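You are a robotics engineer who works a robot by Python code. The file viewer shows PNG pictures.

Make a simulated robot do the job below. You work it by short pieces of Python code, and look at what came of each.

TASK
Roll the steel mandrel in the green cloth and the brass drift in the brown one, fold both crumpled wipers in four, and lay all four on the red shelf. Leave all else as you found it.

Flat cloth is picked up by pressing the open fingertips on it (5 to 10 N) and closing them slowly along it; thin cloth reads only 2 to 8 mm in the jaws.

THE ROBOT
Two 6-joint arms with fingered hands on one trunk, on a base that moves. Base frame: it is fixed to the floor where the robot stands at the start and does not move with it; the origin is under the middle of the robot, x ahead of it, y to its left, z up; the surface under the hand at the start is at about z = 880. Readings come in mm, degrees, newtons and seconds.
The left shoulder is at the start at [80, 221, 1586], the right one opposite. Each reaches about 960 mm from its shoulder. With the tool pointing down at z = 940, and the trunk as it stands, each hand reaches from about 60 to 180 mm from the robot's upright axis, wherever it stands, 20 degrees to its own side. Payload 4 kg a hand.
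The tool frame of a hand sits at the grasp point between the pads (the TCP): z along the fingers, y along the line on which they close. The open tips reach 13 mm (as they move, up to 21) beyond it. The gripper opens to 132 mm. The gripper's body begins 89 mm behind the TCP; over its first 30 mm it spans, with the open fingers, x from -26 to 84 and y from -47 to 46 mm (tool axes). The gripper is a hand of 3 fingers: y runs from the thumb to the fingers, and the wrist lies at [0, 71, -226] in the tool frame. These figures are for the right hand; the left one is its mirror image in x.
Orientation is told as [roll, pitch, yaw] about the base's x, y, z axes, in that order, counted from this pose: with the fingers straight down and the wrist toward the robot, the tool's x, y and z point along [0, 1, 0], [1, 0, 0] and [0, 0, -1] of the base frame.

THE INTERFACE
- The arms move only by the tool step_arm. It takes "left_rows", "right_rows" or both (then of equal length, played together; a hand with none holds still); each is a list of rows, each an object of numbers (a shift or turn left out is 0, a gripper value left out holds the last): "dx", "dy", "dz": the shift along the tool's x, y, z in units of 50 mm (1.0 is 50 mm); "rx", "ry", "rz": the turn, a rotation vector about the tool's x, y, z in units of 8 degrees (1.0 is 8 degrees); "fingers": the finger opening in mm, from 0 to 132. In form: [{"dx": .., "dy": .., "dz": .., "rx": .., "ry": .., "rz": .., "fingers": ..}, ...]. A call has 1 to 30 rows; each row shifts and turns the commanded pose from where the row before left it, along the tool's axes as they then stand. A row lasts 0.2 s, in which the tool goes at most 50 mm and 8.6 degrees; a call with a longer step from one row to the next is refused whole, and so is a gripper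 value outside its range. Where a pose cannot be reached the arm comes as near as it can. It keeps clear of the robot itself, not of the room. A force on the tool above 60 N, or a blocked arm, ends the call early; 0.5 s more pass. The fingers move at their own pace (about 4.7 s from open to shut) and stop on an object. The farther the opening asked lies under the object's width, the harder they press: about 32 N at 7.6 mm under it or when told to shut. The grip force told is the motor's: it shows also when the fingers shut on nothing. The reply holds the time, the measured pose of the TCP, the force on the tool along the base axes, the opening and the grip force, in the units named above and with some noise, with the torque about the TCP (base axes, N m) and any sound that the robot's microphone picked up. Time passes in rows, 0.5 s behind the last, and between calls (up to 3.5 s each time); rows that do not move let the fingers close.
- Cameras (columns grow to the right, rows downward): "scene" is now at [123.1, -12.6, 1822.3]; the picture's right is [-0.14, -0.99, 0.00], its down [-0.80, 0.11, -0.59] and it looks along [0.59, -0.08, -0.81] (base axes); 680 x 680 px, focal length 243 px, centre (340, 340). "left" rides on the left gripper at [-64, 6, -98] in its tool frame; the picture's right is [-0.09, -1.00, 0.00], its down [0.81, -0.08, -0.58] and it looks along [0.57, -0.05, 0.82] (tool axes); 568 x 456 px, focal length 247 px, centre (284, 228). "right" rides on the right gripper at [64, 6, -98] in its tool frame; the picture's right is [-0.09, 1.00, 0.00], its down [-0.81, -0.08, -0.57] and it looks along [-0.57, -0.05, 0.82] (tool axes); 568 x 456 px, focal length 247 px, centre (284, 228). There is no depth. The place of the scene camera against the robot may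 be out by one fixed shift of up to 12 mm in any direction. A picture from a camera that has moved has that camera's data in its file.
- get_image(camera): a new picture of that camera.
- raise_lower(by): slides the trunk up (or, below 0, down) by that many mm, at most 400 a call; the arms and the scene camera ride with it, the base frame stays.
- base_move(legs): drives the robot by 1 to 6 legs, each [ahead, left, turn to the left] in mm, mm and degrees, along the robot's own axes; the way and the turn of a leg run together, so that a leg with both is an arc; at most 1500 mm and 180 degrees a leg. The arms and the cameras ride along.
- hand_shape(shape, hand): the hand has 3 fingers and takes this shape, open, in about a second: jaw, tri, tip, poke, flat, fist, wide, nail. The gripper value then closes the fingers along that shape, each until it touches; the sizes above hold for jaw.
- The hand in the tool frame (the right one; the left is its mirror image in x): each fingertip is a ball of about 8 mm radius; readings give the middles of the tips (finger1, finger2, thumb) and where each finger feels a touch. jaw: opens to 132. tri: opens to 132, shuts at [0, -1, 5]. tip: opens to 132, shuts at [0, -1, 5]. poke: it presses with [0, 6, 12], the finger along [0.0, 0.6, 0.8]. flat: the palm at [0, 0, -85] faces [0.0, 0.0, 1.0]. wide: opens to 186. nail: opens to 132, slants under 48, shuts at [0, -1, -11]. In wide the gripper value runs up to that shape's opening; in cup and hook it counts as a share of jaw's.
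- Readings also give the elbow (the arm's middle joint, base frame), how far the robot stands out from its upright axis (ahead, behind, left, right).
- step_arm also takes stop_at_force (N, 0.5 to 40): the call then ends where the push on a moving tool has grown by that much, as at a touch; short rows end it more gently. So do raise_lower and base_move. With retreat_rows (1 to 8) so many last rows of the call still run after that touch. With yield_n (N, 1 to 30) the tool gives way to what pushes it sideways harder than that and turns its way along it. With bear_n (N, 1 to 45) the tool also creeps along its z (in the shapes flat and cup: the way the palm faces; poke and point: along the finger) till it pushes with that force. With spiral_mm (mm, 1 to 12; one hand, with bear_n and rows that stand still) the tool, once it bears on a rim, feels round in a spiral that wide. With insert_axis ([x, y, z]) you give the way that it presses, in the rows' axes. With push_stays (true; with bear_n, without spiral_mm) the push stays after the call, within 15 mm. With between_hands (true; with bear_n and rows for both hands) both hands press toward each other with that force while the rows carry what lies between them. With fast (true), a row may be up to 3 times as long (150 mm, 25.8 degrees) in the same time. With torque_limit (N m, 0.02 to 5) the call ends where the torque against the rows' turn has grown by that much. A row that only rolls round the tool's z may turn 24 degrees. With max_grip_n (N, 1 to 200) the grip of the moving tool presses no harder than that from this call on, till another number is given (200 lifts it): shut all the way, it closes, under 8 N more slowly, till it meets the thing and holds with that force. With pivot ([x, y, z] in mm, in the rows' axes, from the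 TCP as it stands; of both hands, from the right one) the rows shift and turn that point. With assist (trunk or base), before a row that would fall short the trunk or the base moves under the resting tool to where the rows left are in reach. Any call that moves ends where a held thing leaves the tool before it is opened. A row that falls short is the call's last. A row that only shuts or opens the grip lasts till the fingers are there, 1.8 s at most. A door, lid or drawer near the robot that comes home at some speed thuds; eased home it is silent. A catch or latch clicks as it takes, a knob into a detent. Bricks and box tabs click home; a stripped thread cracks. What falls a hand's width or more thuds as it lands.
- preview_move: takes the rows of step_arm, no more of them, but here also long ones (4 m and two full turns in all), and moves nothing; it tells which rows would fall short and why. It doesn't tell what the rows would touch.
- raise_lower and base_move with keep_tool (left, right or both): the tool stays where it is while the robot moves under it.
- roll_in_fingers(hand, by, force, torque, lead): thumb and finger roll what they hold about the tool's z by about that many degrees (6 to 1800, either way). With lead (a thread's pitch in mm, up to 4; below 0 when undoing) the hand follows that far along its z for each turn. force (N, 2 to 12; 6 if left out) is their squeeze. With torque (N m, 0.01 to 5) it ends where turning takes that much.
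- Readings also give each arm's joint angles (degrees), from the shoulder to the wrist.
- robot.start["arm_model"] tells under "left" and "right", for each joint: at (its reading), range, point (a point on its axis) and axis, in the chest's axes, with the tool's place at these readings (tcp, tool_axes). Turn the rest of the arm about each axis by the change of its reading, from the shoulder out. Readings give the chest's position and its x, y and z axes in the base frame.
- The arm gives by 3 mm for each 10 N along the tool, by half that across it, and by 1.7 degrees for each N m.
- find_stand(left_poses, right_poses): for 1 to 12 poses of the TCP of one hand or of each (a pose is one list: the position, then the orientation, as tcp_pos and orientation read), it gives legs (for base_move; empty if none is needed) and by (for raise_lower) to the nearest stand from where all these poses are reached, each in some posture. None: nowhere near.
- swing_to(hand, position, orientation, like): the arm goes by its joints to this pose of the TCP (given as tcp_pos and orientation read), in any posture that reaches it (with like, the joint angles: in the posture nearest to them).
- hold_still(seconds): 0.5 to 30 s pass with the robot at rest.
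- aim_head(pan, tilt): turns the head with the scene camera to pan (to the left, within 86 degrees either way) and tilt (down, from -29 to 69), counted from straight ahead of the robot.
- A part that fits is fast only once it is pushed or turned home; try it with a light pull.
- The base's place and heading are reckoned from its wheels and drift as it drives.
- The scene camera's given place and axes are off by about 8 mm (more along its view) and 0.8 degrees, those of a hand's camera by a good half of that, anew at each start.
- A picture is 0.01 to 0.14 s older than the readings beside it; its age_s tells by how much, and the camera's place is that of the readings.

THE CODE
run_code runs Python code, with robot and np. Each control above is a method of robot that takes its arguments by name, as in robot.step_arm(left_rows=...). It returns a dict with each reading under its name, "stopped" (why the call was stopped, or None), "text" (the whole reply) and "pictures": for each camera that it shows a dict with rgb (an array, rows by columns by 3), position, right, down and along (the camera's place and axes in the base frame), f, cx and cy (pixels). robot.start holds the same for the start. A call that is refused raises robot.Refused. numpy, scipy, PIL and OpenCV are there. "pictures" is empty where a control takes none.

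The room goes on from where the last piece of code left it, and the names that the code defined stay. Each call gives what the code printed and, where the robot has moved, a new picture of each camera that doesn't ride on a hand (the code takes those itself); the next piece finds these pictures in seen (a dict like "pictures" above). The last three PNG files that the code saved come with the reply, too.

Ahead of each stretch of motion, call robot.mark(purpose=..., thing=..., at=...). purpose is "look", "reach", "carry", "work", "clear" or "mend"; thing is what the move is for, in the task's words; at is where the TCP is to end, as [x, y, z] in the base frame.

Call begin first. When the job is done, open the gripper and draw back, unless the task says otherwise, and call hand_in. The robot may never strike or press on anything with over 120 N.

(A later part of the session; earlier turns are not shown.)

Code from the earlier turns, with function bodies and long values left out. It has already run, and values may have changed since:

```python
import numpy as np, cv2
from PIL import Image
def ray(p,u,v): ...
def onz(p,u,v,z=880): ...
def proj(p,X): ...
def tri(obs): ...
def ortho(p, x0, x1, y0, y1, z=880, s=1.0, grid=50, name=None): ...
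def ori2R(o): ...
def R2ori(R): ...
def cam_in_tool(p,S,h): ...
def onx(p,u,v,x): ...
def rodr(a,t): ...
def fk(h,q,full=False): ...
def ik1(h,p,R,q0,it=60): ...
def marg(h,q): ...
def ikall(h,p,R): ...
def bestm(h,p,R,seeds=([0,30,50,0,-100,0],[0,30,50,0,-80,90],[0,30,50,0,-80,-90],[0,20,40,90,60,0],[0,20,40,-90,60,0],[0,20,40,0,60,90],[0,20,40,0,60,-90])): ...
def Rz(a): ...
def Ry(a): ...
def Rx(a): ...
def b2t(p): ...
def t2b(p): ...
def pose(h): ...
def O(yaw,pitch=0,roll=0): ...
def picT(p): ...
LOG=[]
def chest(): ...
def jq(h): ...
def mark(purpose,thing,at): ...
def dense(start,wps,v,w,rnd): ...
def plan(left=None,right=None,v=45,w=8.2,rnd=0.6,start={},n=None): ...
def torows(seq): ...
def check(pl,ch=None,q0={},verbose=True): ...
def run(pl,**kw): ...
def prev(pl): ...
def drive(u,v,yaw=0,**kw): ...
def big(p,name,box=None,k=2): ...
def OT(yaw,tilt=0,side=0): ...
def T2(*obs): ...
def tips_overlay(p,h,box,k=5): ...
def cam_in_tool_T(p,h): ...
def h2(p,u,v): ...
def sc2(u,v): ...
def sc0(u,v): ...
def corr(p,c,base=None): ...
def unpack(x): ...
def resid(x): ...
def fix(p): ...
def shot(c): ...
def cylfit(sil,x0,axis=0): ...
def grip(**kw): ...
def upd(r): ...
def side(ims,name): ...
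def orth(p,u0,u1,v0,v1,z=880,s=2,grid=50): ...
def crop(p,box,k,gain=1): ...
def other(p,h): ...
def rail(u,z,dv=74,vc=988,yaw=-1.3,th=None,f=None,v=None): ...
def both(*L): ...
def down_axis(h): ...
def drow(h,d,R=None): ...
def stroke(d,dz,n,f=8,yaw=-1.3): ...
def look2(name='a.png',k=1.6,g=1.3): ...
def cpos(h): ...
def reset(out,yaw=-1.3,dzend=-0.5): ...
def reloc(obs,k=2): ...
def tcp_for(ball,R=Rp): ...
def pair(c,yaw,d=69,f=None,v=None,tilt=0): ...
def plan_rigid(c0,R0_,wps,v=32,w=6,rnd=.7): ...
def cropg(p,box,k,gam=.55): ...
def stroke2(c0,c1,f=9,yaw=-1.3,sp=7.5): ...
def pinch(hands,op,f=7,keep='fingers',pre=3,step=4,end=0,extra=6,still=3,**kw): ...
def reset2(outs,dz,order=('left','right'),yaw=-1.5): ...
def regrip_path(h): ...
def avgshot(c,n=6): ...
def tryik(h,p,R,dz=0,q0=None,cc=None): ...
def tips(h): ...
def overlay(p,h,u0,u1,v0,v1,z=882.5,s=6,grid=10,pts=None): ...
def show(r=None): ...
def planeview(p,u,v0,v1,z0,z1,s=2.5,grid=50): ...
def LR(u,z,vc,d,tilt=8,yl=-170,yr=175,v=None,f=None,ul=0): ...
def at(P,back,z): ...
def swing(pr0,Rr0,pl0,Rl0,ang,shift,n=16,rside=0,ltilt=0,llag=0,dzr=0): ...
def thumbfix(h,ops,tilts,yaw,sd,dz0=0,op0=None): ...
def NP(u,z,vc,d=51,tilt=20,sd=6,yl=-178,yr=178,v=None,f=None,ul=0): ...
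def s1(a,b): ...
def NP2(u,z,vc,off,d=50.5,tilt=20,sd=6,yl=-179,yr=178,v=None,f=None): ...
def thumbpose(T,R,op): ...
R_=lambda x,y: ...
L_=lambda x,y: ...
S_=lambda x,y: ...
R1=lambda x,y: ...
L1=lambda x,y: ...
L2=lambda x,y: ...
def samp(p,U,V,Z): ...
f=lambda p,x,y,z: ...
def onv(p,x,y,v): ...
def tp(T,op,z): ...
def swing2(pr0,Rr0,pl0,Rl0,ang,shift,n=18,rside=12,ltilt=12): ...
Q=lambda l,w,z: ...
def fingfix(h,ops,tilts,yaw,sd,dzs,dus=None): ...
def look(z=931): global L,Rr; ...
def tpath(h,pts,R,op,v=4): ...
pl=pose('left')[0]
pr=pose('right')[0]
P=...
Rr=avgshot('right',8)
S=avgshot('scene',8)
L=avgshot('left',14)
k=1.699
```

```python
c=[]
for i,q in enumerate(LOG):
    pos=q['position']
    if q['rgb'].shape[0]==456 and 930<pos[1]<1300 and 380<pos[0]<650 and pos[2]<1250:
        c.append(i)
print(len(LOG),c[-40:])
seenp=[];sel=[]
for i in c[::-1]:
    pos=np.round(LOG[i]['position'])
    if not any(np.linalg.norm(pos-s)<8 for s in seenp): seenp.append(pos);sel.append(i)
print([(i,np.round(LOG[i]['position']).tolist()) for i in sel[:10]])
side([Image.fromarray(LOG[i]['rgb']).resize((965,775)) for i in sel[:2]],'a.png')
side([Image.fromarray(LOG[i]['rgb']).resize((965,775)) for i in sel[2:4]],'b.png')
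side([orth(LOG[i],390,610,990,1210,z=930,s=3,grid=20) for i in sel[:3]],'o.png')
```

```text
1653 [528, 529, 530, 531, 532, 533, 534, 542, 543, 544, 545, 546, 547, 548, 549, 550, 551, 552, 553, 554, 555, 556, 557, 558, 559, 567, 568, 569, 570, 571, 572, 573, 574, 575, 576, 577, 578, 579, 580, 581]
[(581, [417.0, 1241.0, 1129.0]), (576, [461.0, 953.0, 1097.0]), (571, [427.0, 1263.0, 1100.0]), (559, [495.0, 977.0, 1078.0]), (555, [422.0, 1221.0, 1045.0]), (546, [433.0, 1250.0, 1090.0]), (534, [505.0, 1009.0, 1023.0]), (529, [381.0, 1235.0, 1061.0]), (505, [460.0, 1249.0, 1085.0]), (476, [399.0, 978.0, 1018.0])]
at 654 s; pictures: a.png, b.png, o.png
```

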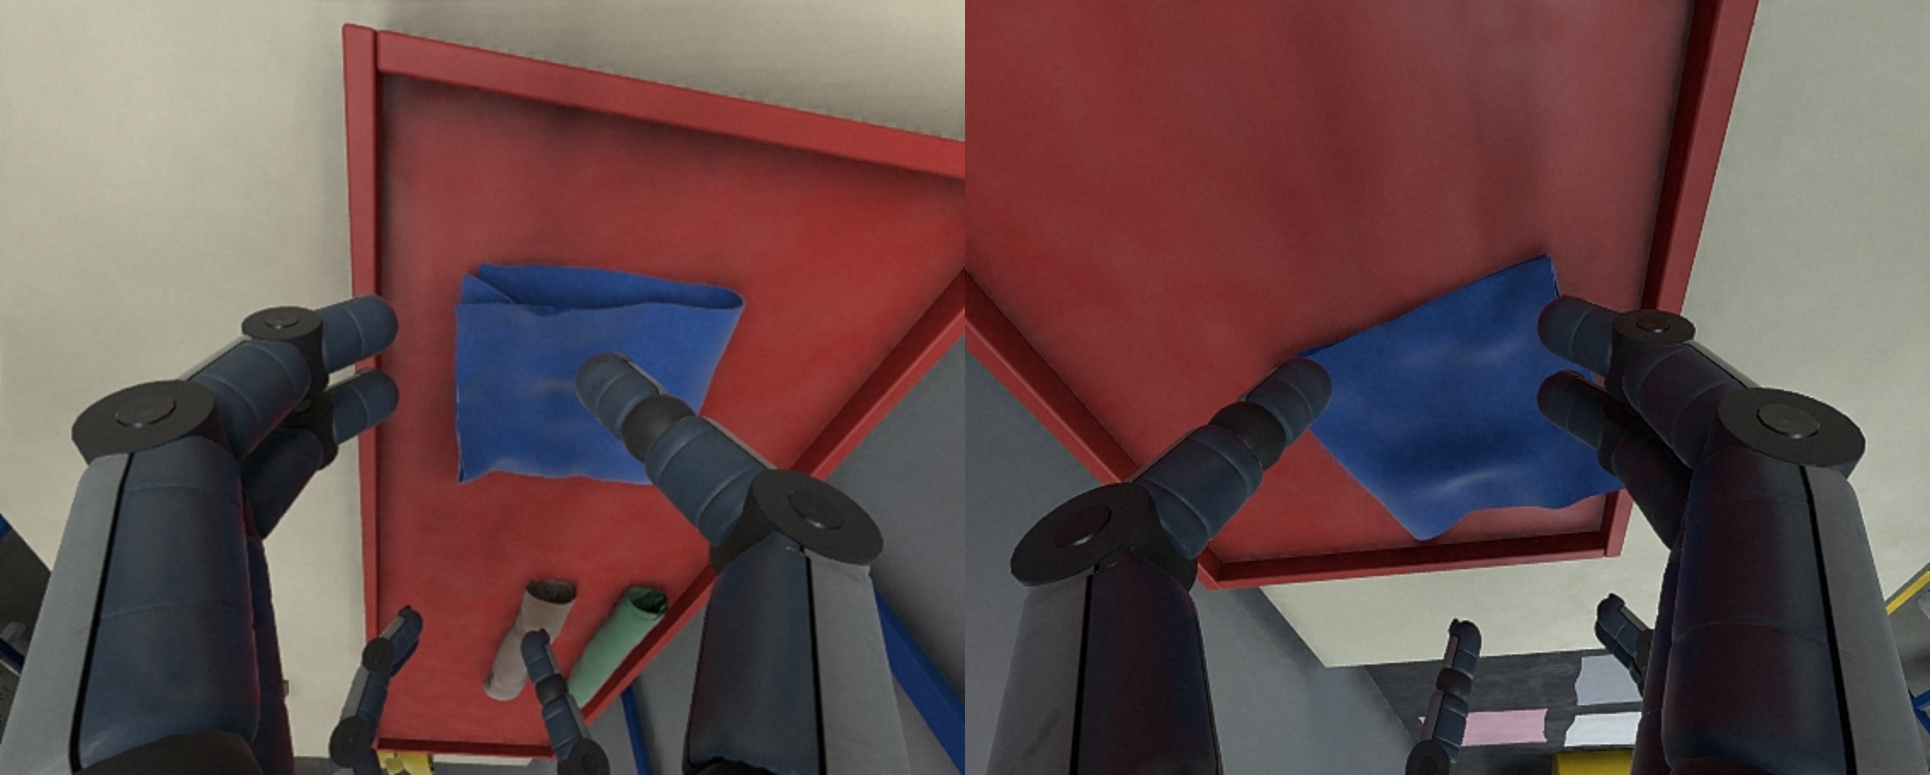

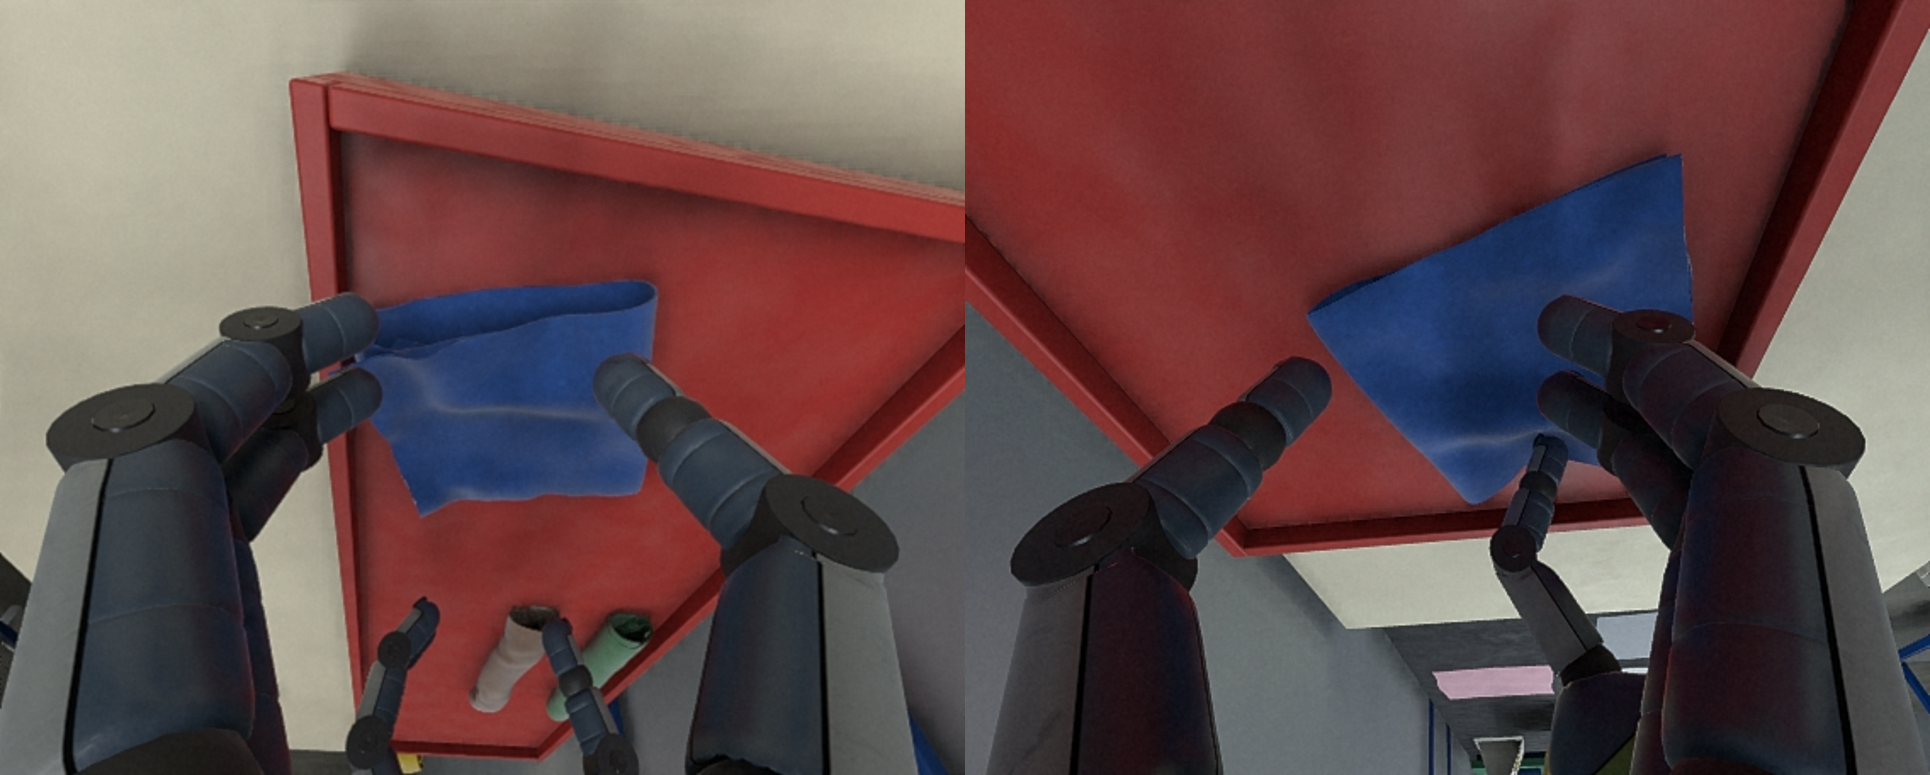

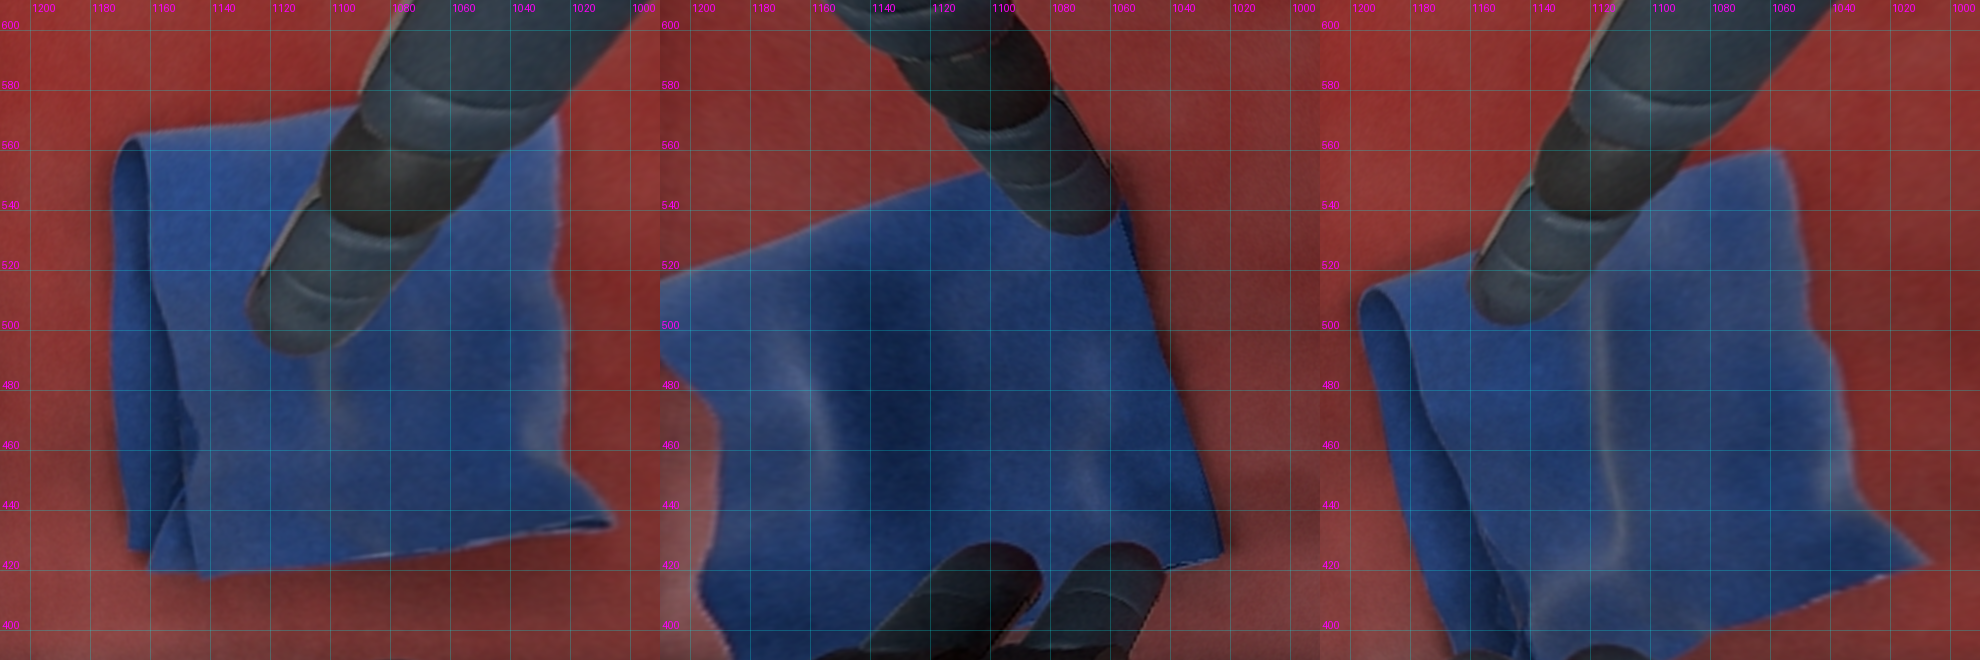

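```python
RL=OT(180,-15,-10);RR=OT(179,4,0.5)
PL=[(thumbpose([568,533,985],OT(180,-11,-9),36),OT(180,-11,-9),36,16),(thumbpose([571,531,955],RL,36),RL,36,10),(thumbpose([570,531,939.5],RL,36),RL,36,5)]
PR=[([474,455,990],OT(179,4,2),10,20),([478,470,958],RR,0,12),([478,471,940],RR,0,6)]
P=plan(left=PL,right=PR,v=16,w=6);print(len(P['left']));prev(P);print(check(P))
mark('work','yellow wiper',P['left'][-1][0])
run(P)
r=robot.step_arm(right_rows=[{'dz':0.02},{},{}],bear_n=7,push_stays=True);show(r)
look(930)
side([crop(L,(230,110,400,280),5.6,1.6),crop(L,(130,60,470,400),2.8,1.6)],'c.png')
```

```text
14
every row is in reach
left fingertips at the last pose, as now bent (base frame): [[1050.0, 75.0, 952.0], [1048.0, 51.0, 955.0], [1114.0, 54.0, 938.0]]
right fingertips at the last pose, as now bent (base frame): [[977.0, -4.0, 932.0], [981.0, 19.0, 933.0], [1040.0, 0.0, 939.0]]
left rows 13 err 0.0 margin 2.9 jump 7 qend [ -11   38   36    6  -48 -169] wrist [ 536.  574. 1178.]
right rows 13 err 0.0 margin 13.5 jump 4 qend [ -28   17   67  -27  -46 -139] wrist [ 392.  470. 1155.]
arm gap 134
{'left': array([ -11.4,   37.9,   35.9,    5.5,  -47.5, -169.1]), 'right': array([ -27.9,   16.6,   66.7,  -27.1,  -46.3, -138.5])}
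t 657.2 stopped: None
left [545.6 533.4 949.8] [ 10.2 -14.5 177.7] open 36.1 grip 0.2 F [0.6, -0.1, 1.1] q [ -12   35   42    5  -51 -168]
right [478.  471.7 940.7] [ -0.9   4.  178.9] open 0.0 grip 32.0 F [-0.4, -0.8, 0.4] q [ -28   16   70  -26  -48 -139]
chest [-105.3  467.7 1580.9] -0.0
t 658.1 stopped: None
left [545.5 533.3 950.3] [ 10.2 -14.5 177.7] open 36.1 grip 0.0 F [0.6, 0.2, 1.1] q [ -12   35   42    5  -50 -168]
right [478.1 471.7 937.8] [ -0.9   4.1 178.9] open 0.0 grip 31.6 F [-1.2, -0.2, 6.8] q [ -28   16   69  -27  -47 -139]
chest [-106.7  467.5 1581. ] -0.0
left [[519.2, 544.8, 950.0], [519.0, 521.4, 955.0], [570.3, 531.5, 939.9]] None
right [[479.8, 459.1, 936.0], [478.1, 483.1, 936.1], [476.1, 472.3, 938.5]] None
at 658 s; pictures: scene, o.png, c.png
```

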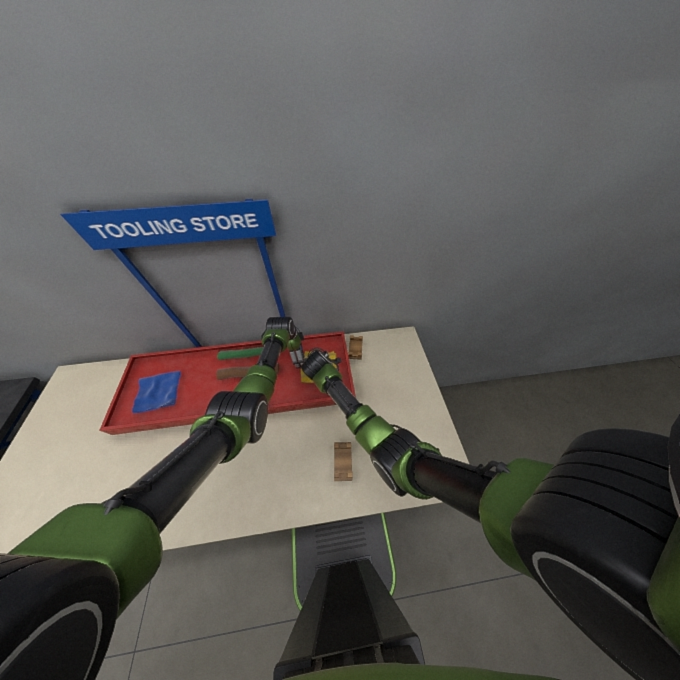

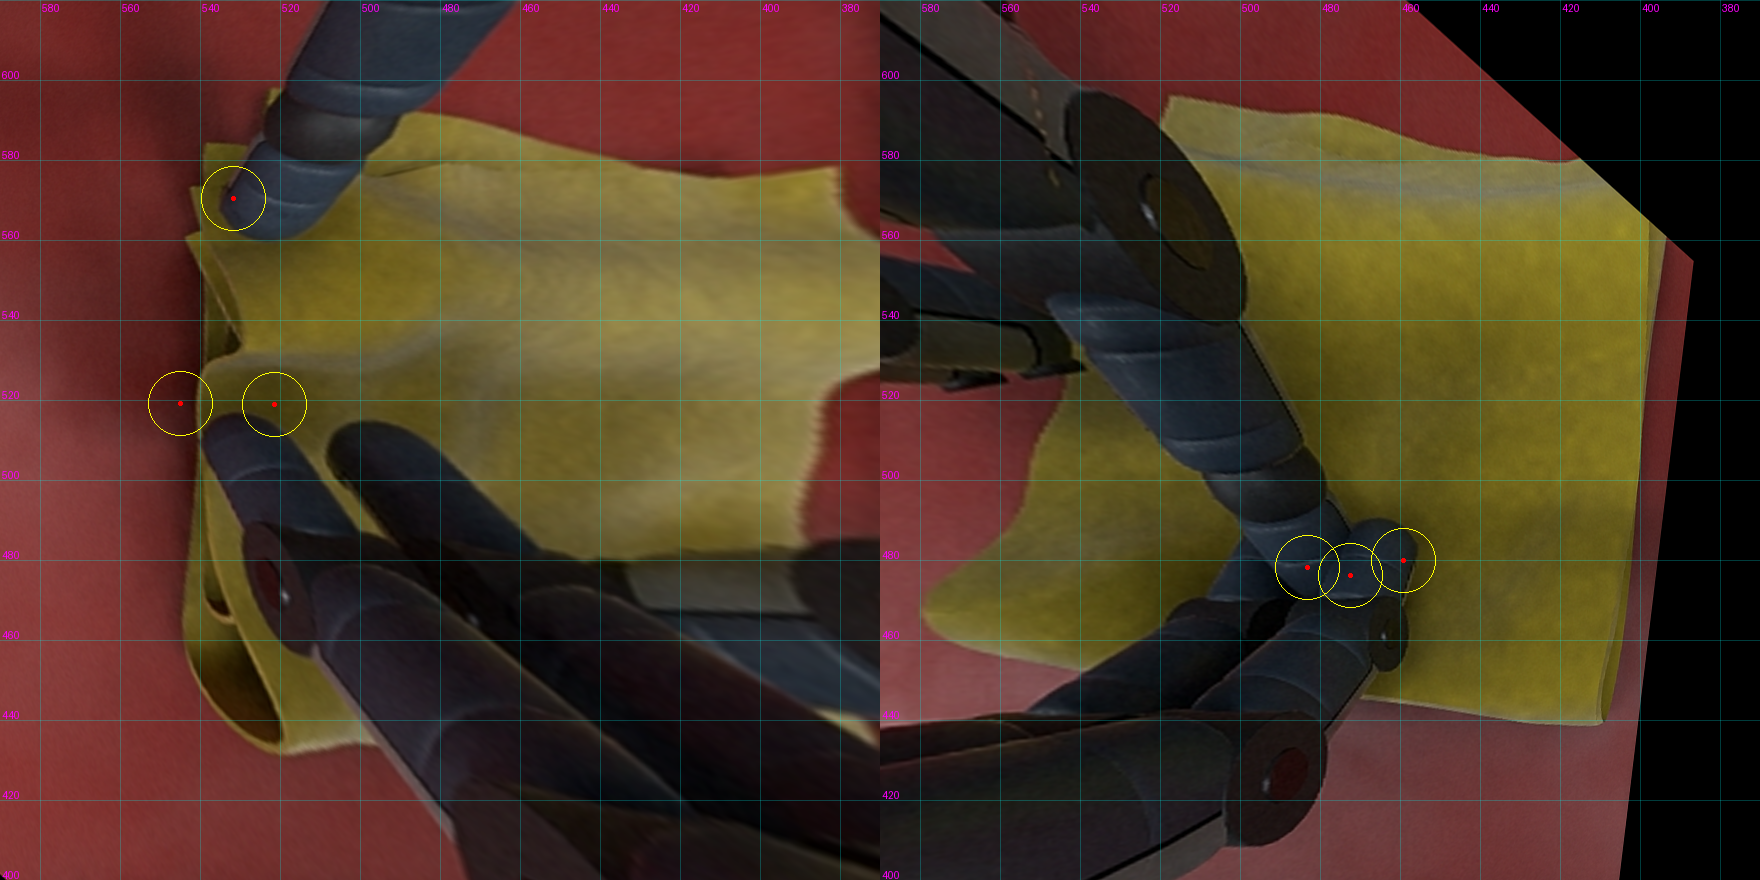

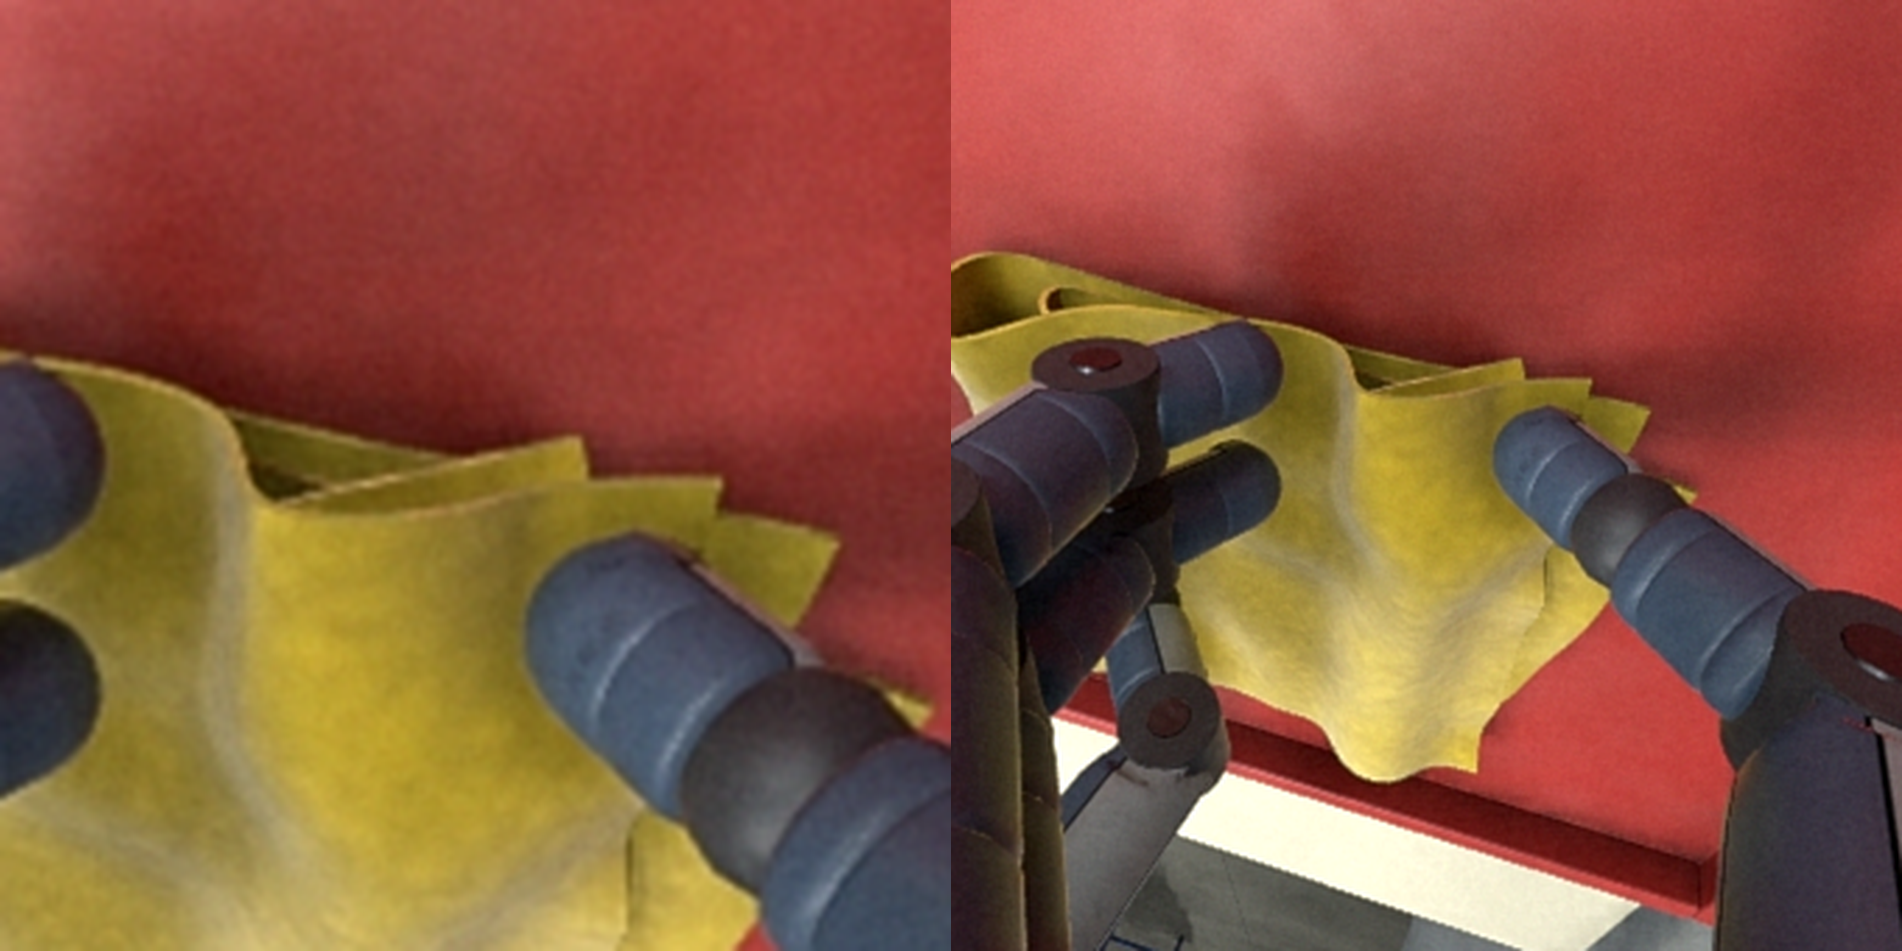

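```python
P=tpath('left',[[569,534,948],[561,545,948],[559,545.5,941],[559,545.5,935.3],[560,545.5,935.3],[572,545,935.3]],RL,36,v=4)
mark('work','yellow wiper',P['left'][-1][0])
run(P);look(929)
side([crop(L,(230,130,400,300),5.6,1.6),crop(L,(130,60,470,400),2.8,1.6)],'c.png')
```

```text
t 661.5 stopped: None
left [547.6 546.9 946.5] [ 10.2 -14.4 177.7] open 36.7 grip 0.0 F [-0.8, -0.2, 3.4] q [ -10   36   41    6  -50 -170]
right [478.3 471.9 937.8] [ -0.9   4.1 178.9] open 0.0 grip 31.7 F [-1.0, -0.5, 6.0] q [ -28   16   68  -27  -47 -139]
chest [-106.9  467.6 1580.9] -0.0
left [[521.2, 558.4, 946.2], [521.1, 535.0, 951.2], [571.1, 545.0, 936.4]] [None, None, [-5.1, -28.8, 13.2]]
right [[480.0, 459.3, 936.0], [479.0, 483.5, 936.3], [476.3, 472.4, 938.5]] None
at 662 s; pictures: scene, o.png, c.png
```

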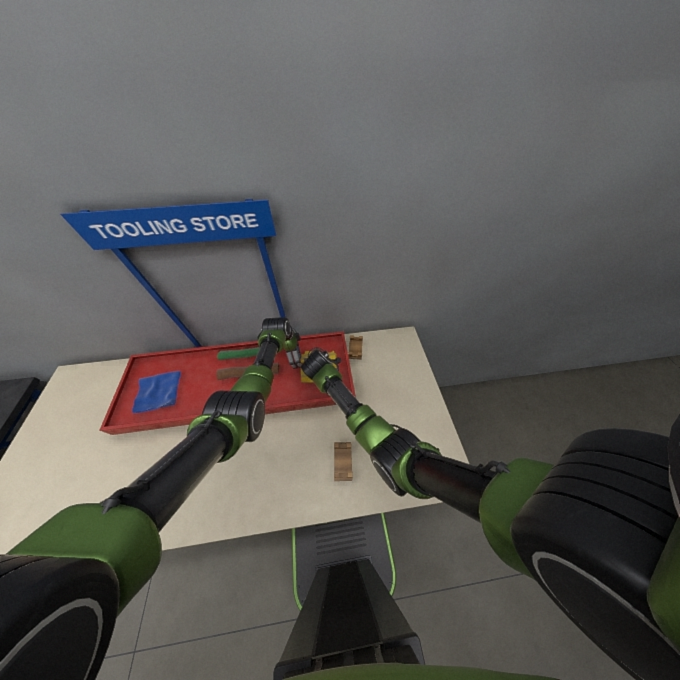

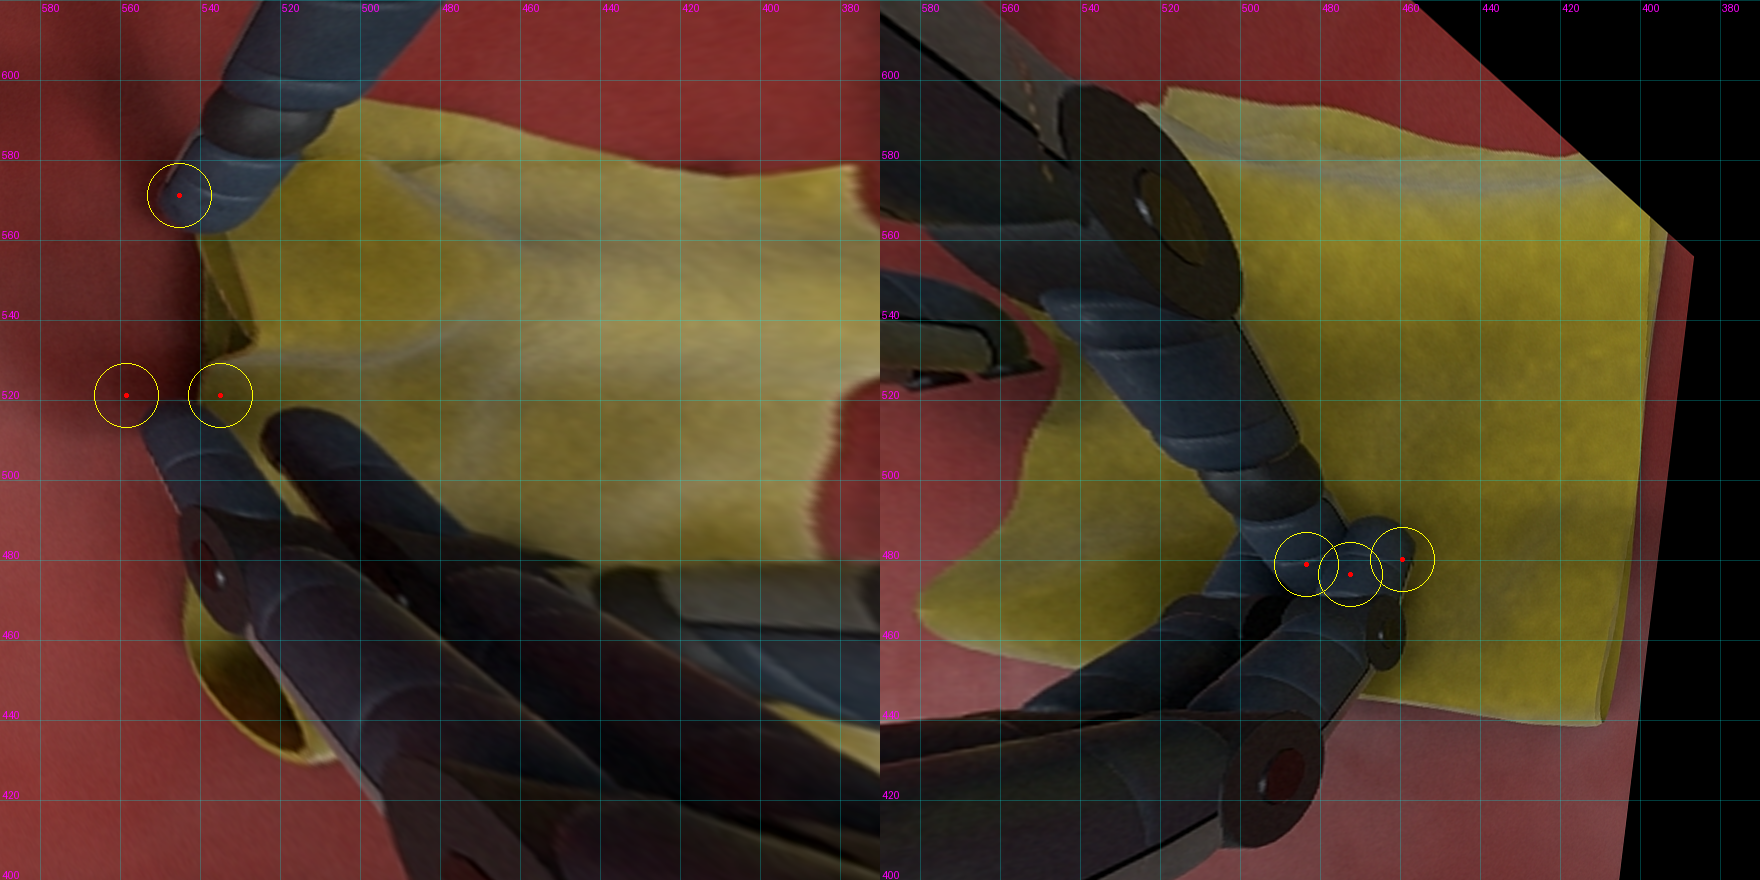

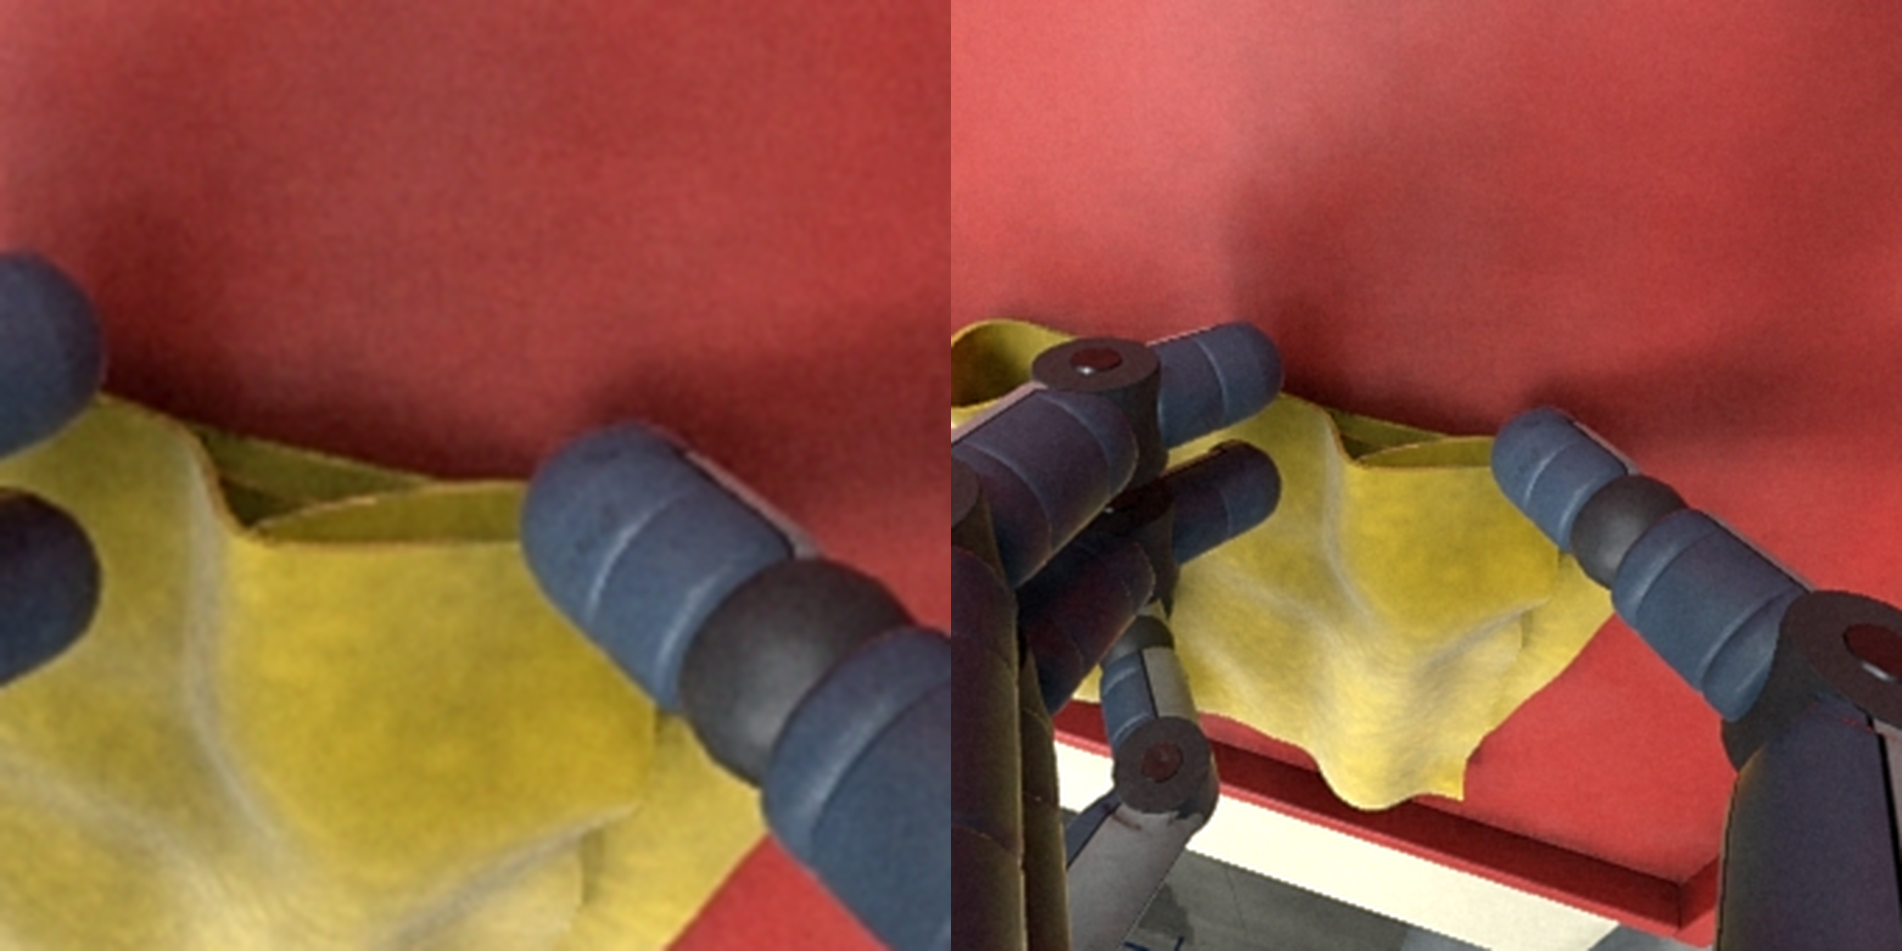

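```python
pl=pose('left')[0]
P=plan(left=[(pl+[15,-2,0.2],None,None,3)],v=3,rnd=0.4)
mark('work','yellow wiper',P['left'][-1][0])
run(P);look(929)
side([crop(L,(200,130,370,300),5.6,1.6),crop(L,(130,60,470,400),2.8,1.6)],'c.png')
```

```text
t 663.4 stopped: None
left [562.5 544.8 946.9] [ 10.2 -14.4 177.8] open 36.8 grip 0.1 F [-1.8, 0.3, 4.2] q [ -10   41   31    6  -45 -170]
right [478.5 471.9 937.7] [ -1.    4.2 178.9] open 0.0 grip 31.9 F [-1.5, 0.2, 7.1] q [ -28   16   68  -27  -47 -139]
chest [-107.2  467.6 1580.9] -0.0
left [[536.1, 556.2, 946.6], [535.9, 532.9, 951.6], [588.2, 543.2, 936.3]] [None, None, [-4.6, -29.1, 13.7]]
right [[480.0, 459.3, 935.0], [479.2, 483.5, 936.2], [476.5, 472.4, 938.4]] None
at 663 s; pictures: scene, o.png, c.png
```

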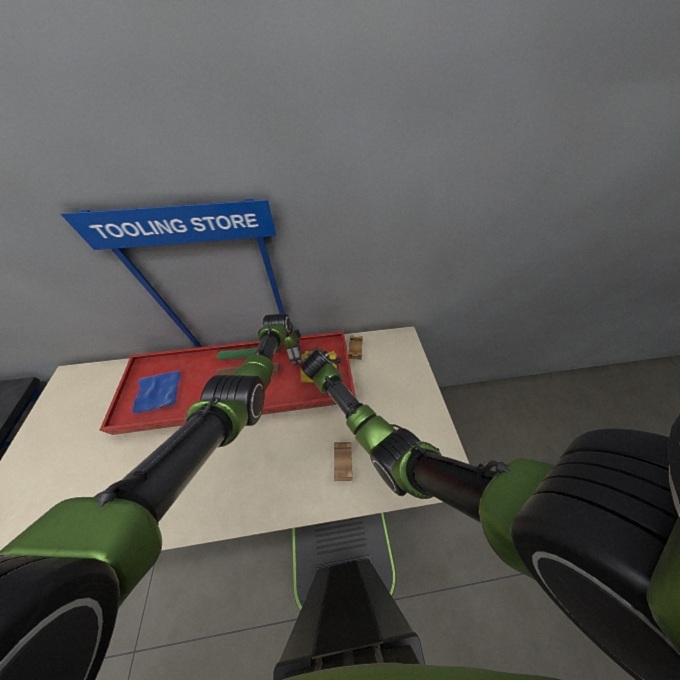

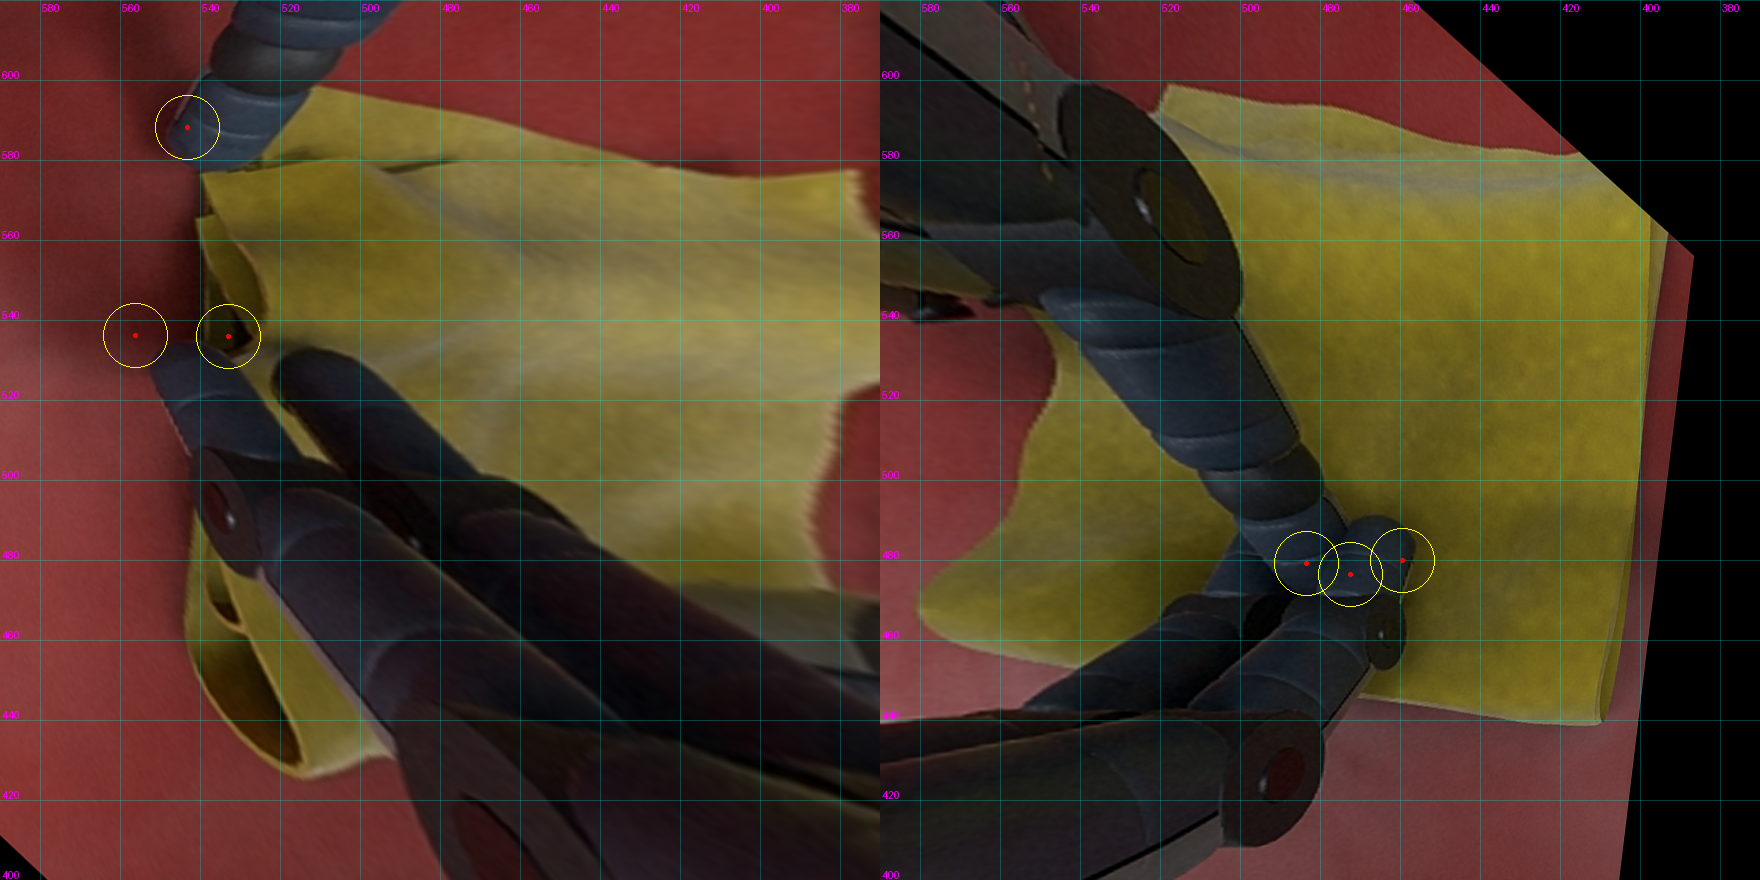

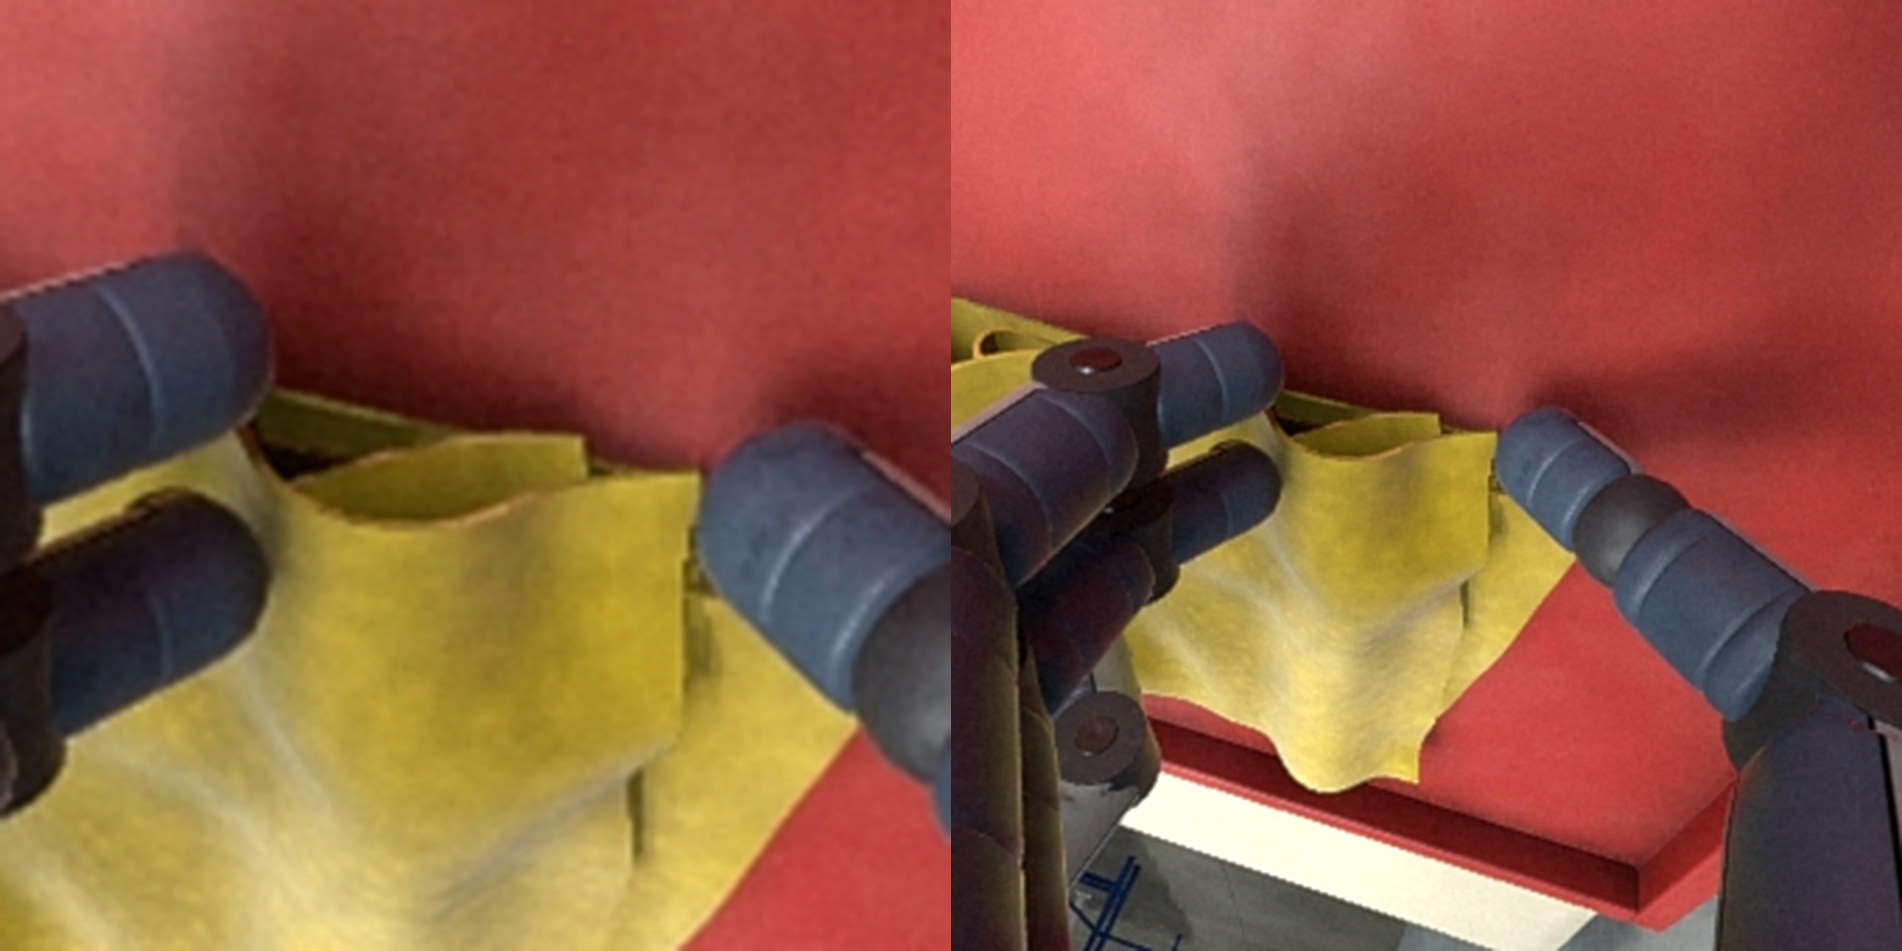

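```python
P=tpath('left',[[587,548,940],[575,555,940],[559,554,939],[557,546,938.8],[557,535,938.8]],RL,36,v=5)
mark('work','yellow wiper',P['left'][-1][0])
run(P);look(929)
side([crop(L,(230,130,400,300),5.6,1.6),crop(L,(130,60,470,400),2.8,1.6)],'c.png')
```

```text
t 666.5 stopped: None
left [530.4 537.1 948.4] [ 10.2 -14.5 177.7] open 37.7 grip 0.1 F [0.2, 0.1, 0.6] q [ -12   31   48    5  -53 -168]
right [478.8 471.8 937.6] [ -1.    4.2 178.9] open 0.0 grip 32.2 F [-1.4, 0.1, 7.8] q [ -28   16   68  -27  -47 -139]
chest [-106.9  467.7 1580.9] -0.0
left [[504.1, 548.6, 948.1], [503.9, 525.2, 953.1], [556.1, 535.4, 937.8]] None
right [[480.3, 459.2, 934.9], [479.5, 483.4, 936.1], [476.8, 472.3, 938.3]] None
at 667 s; pictures: scene, o.png, c.png
```

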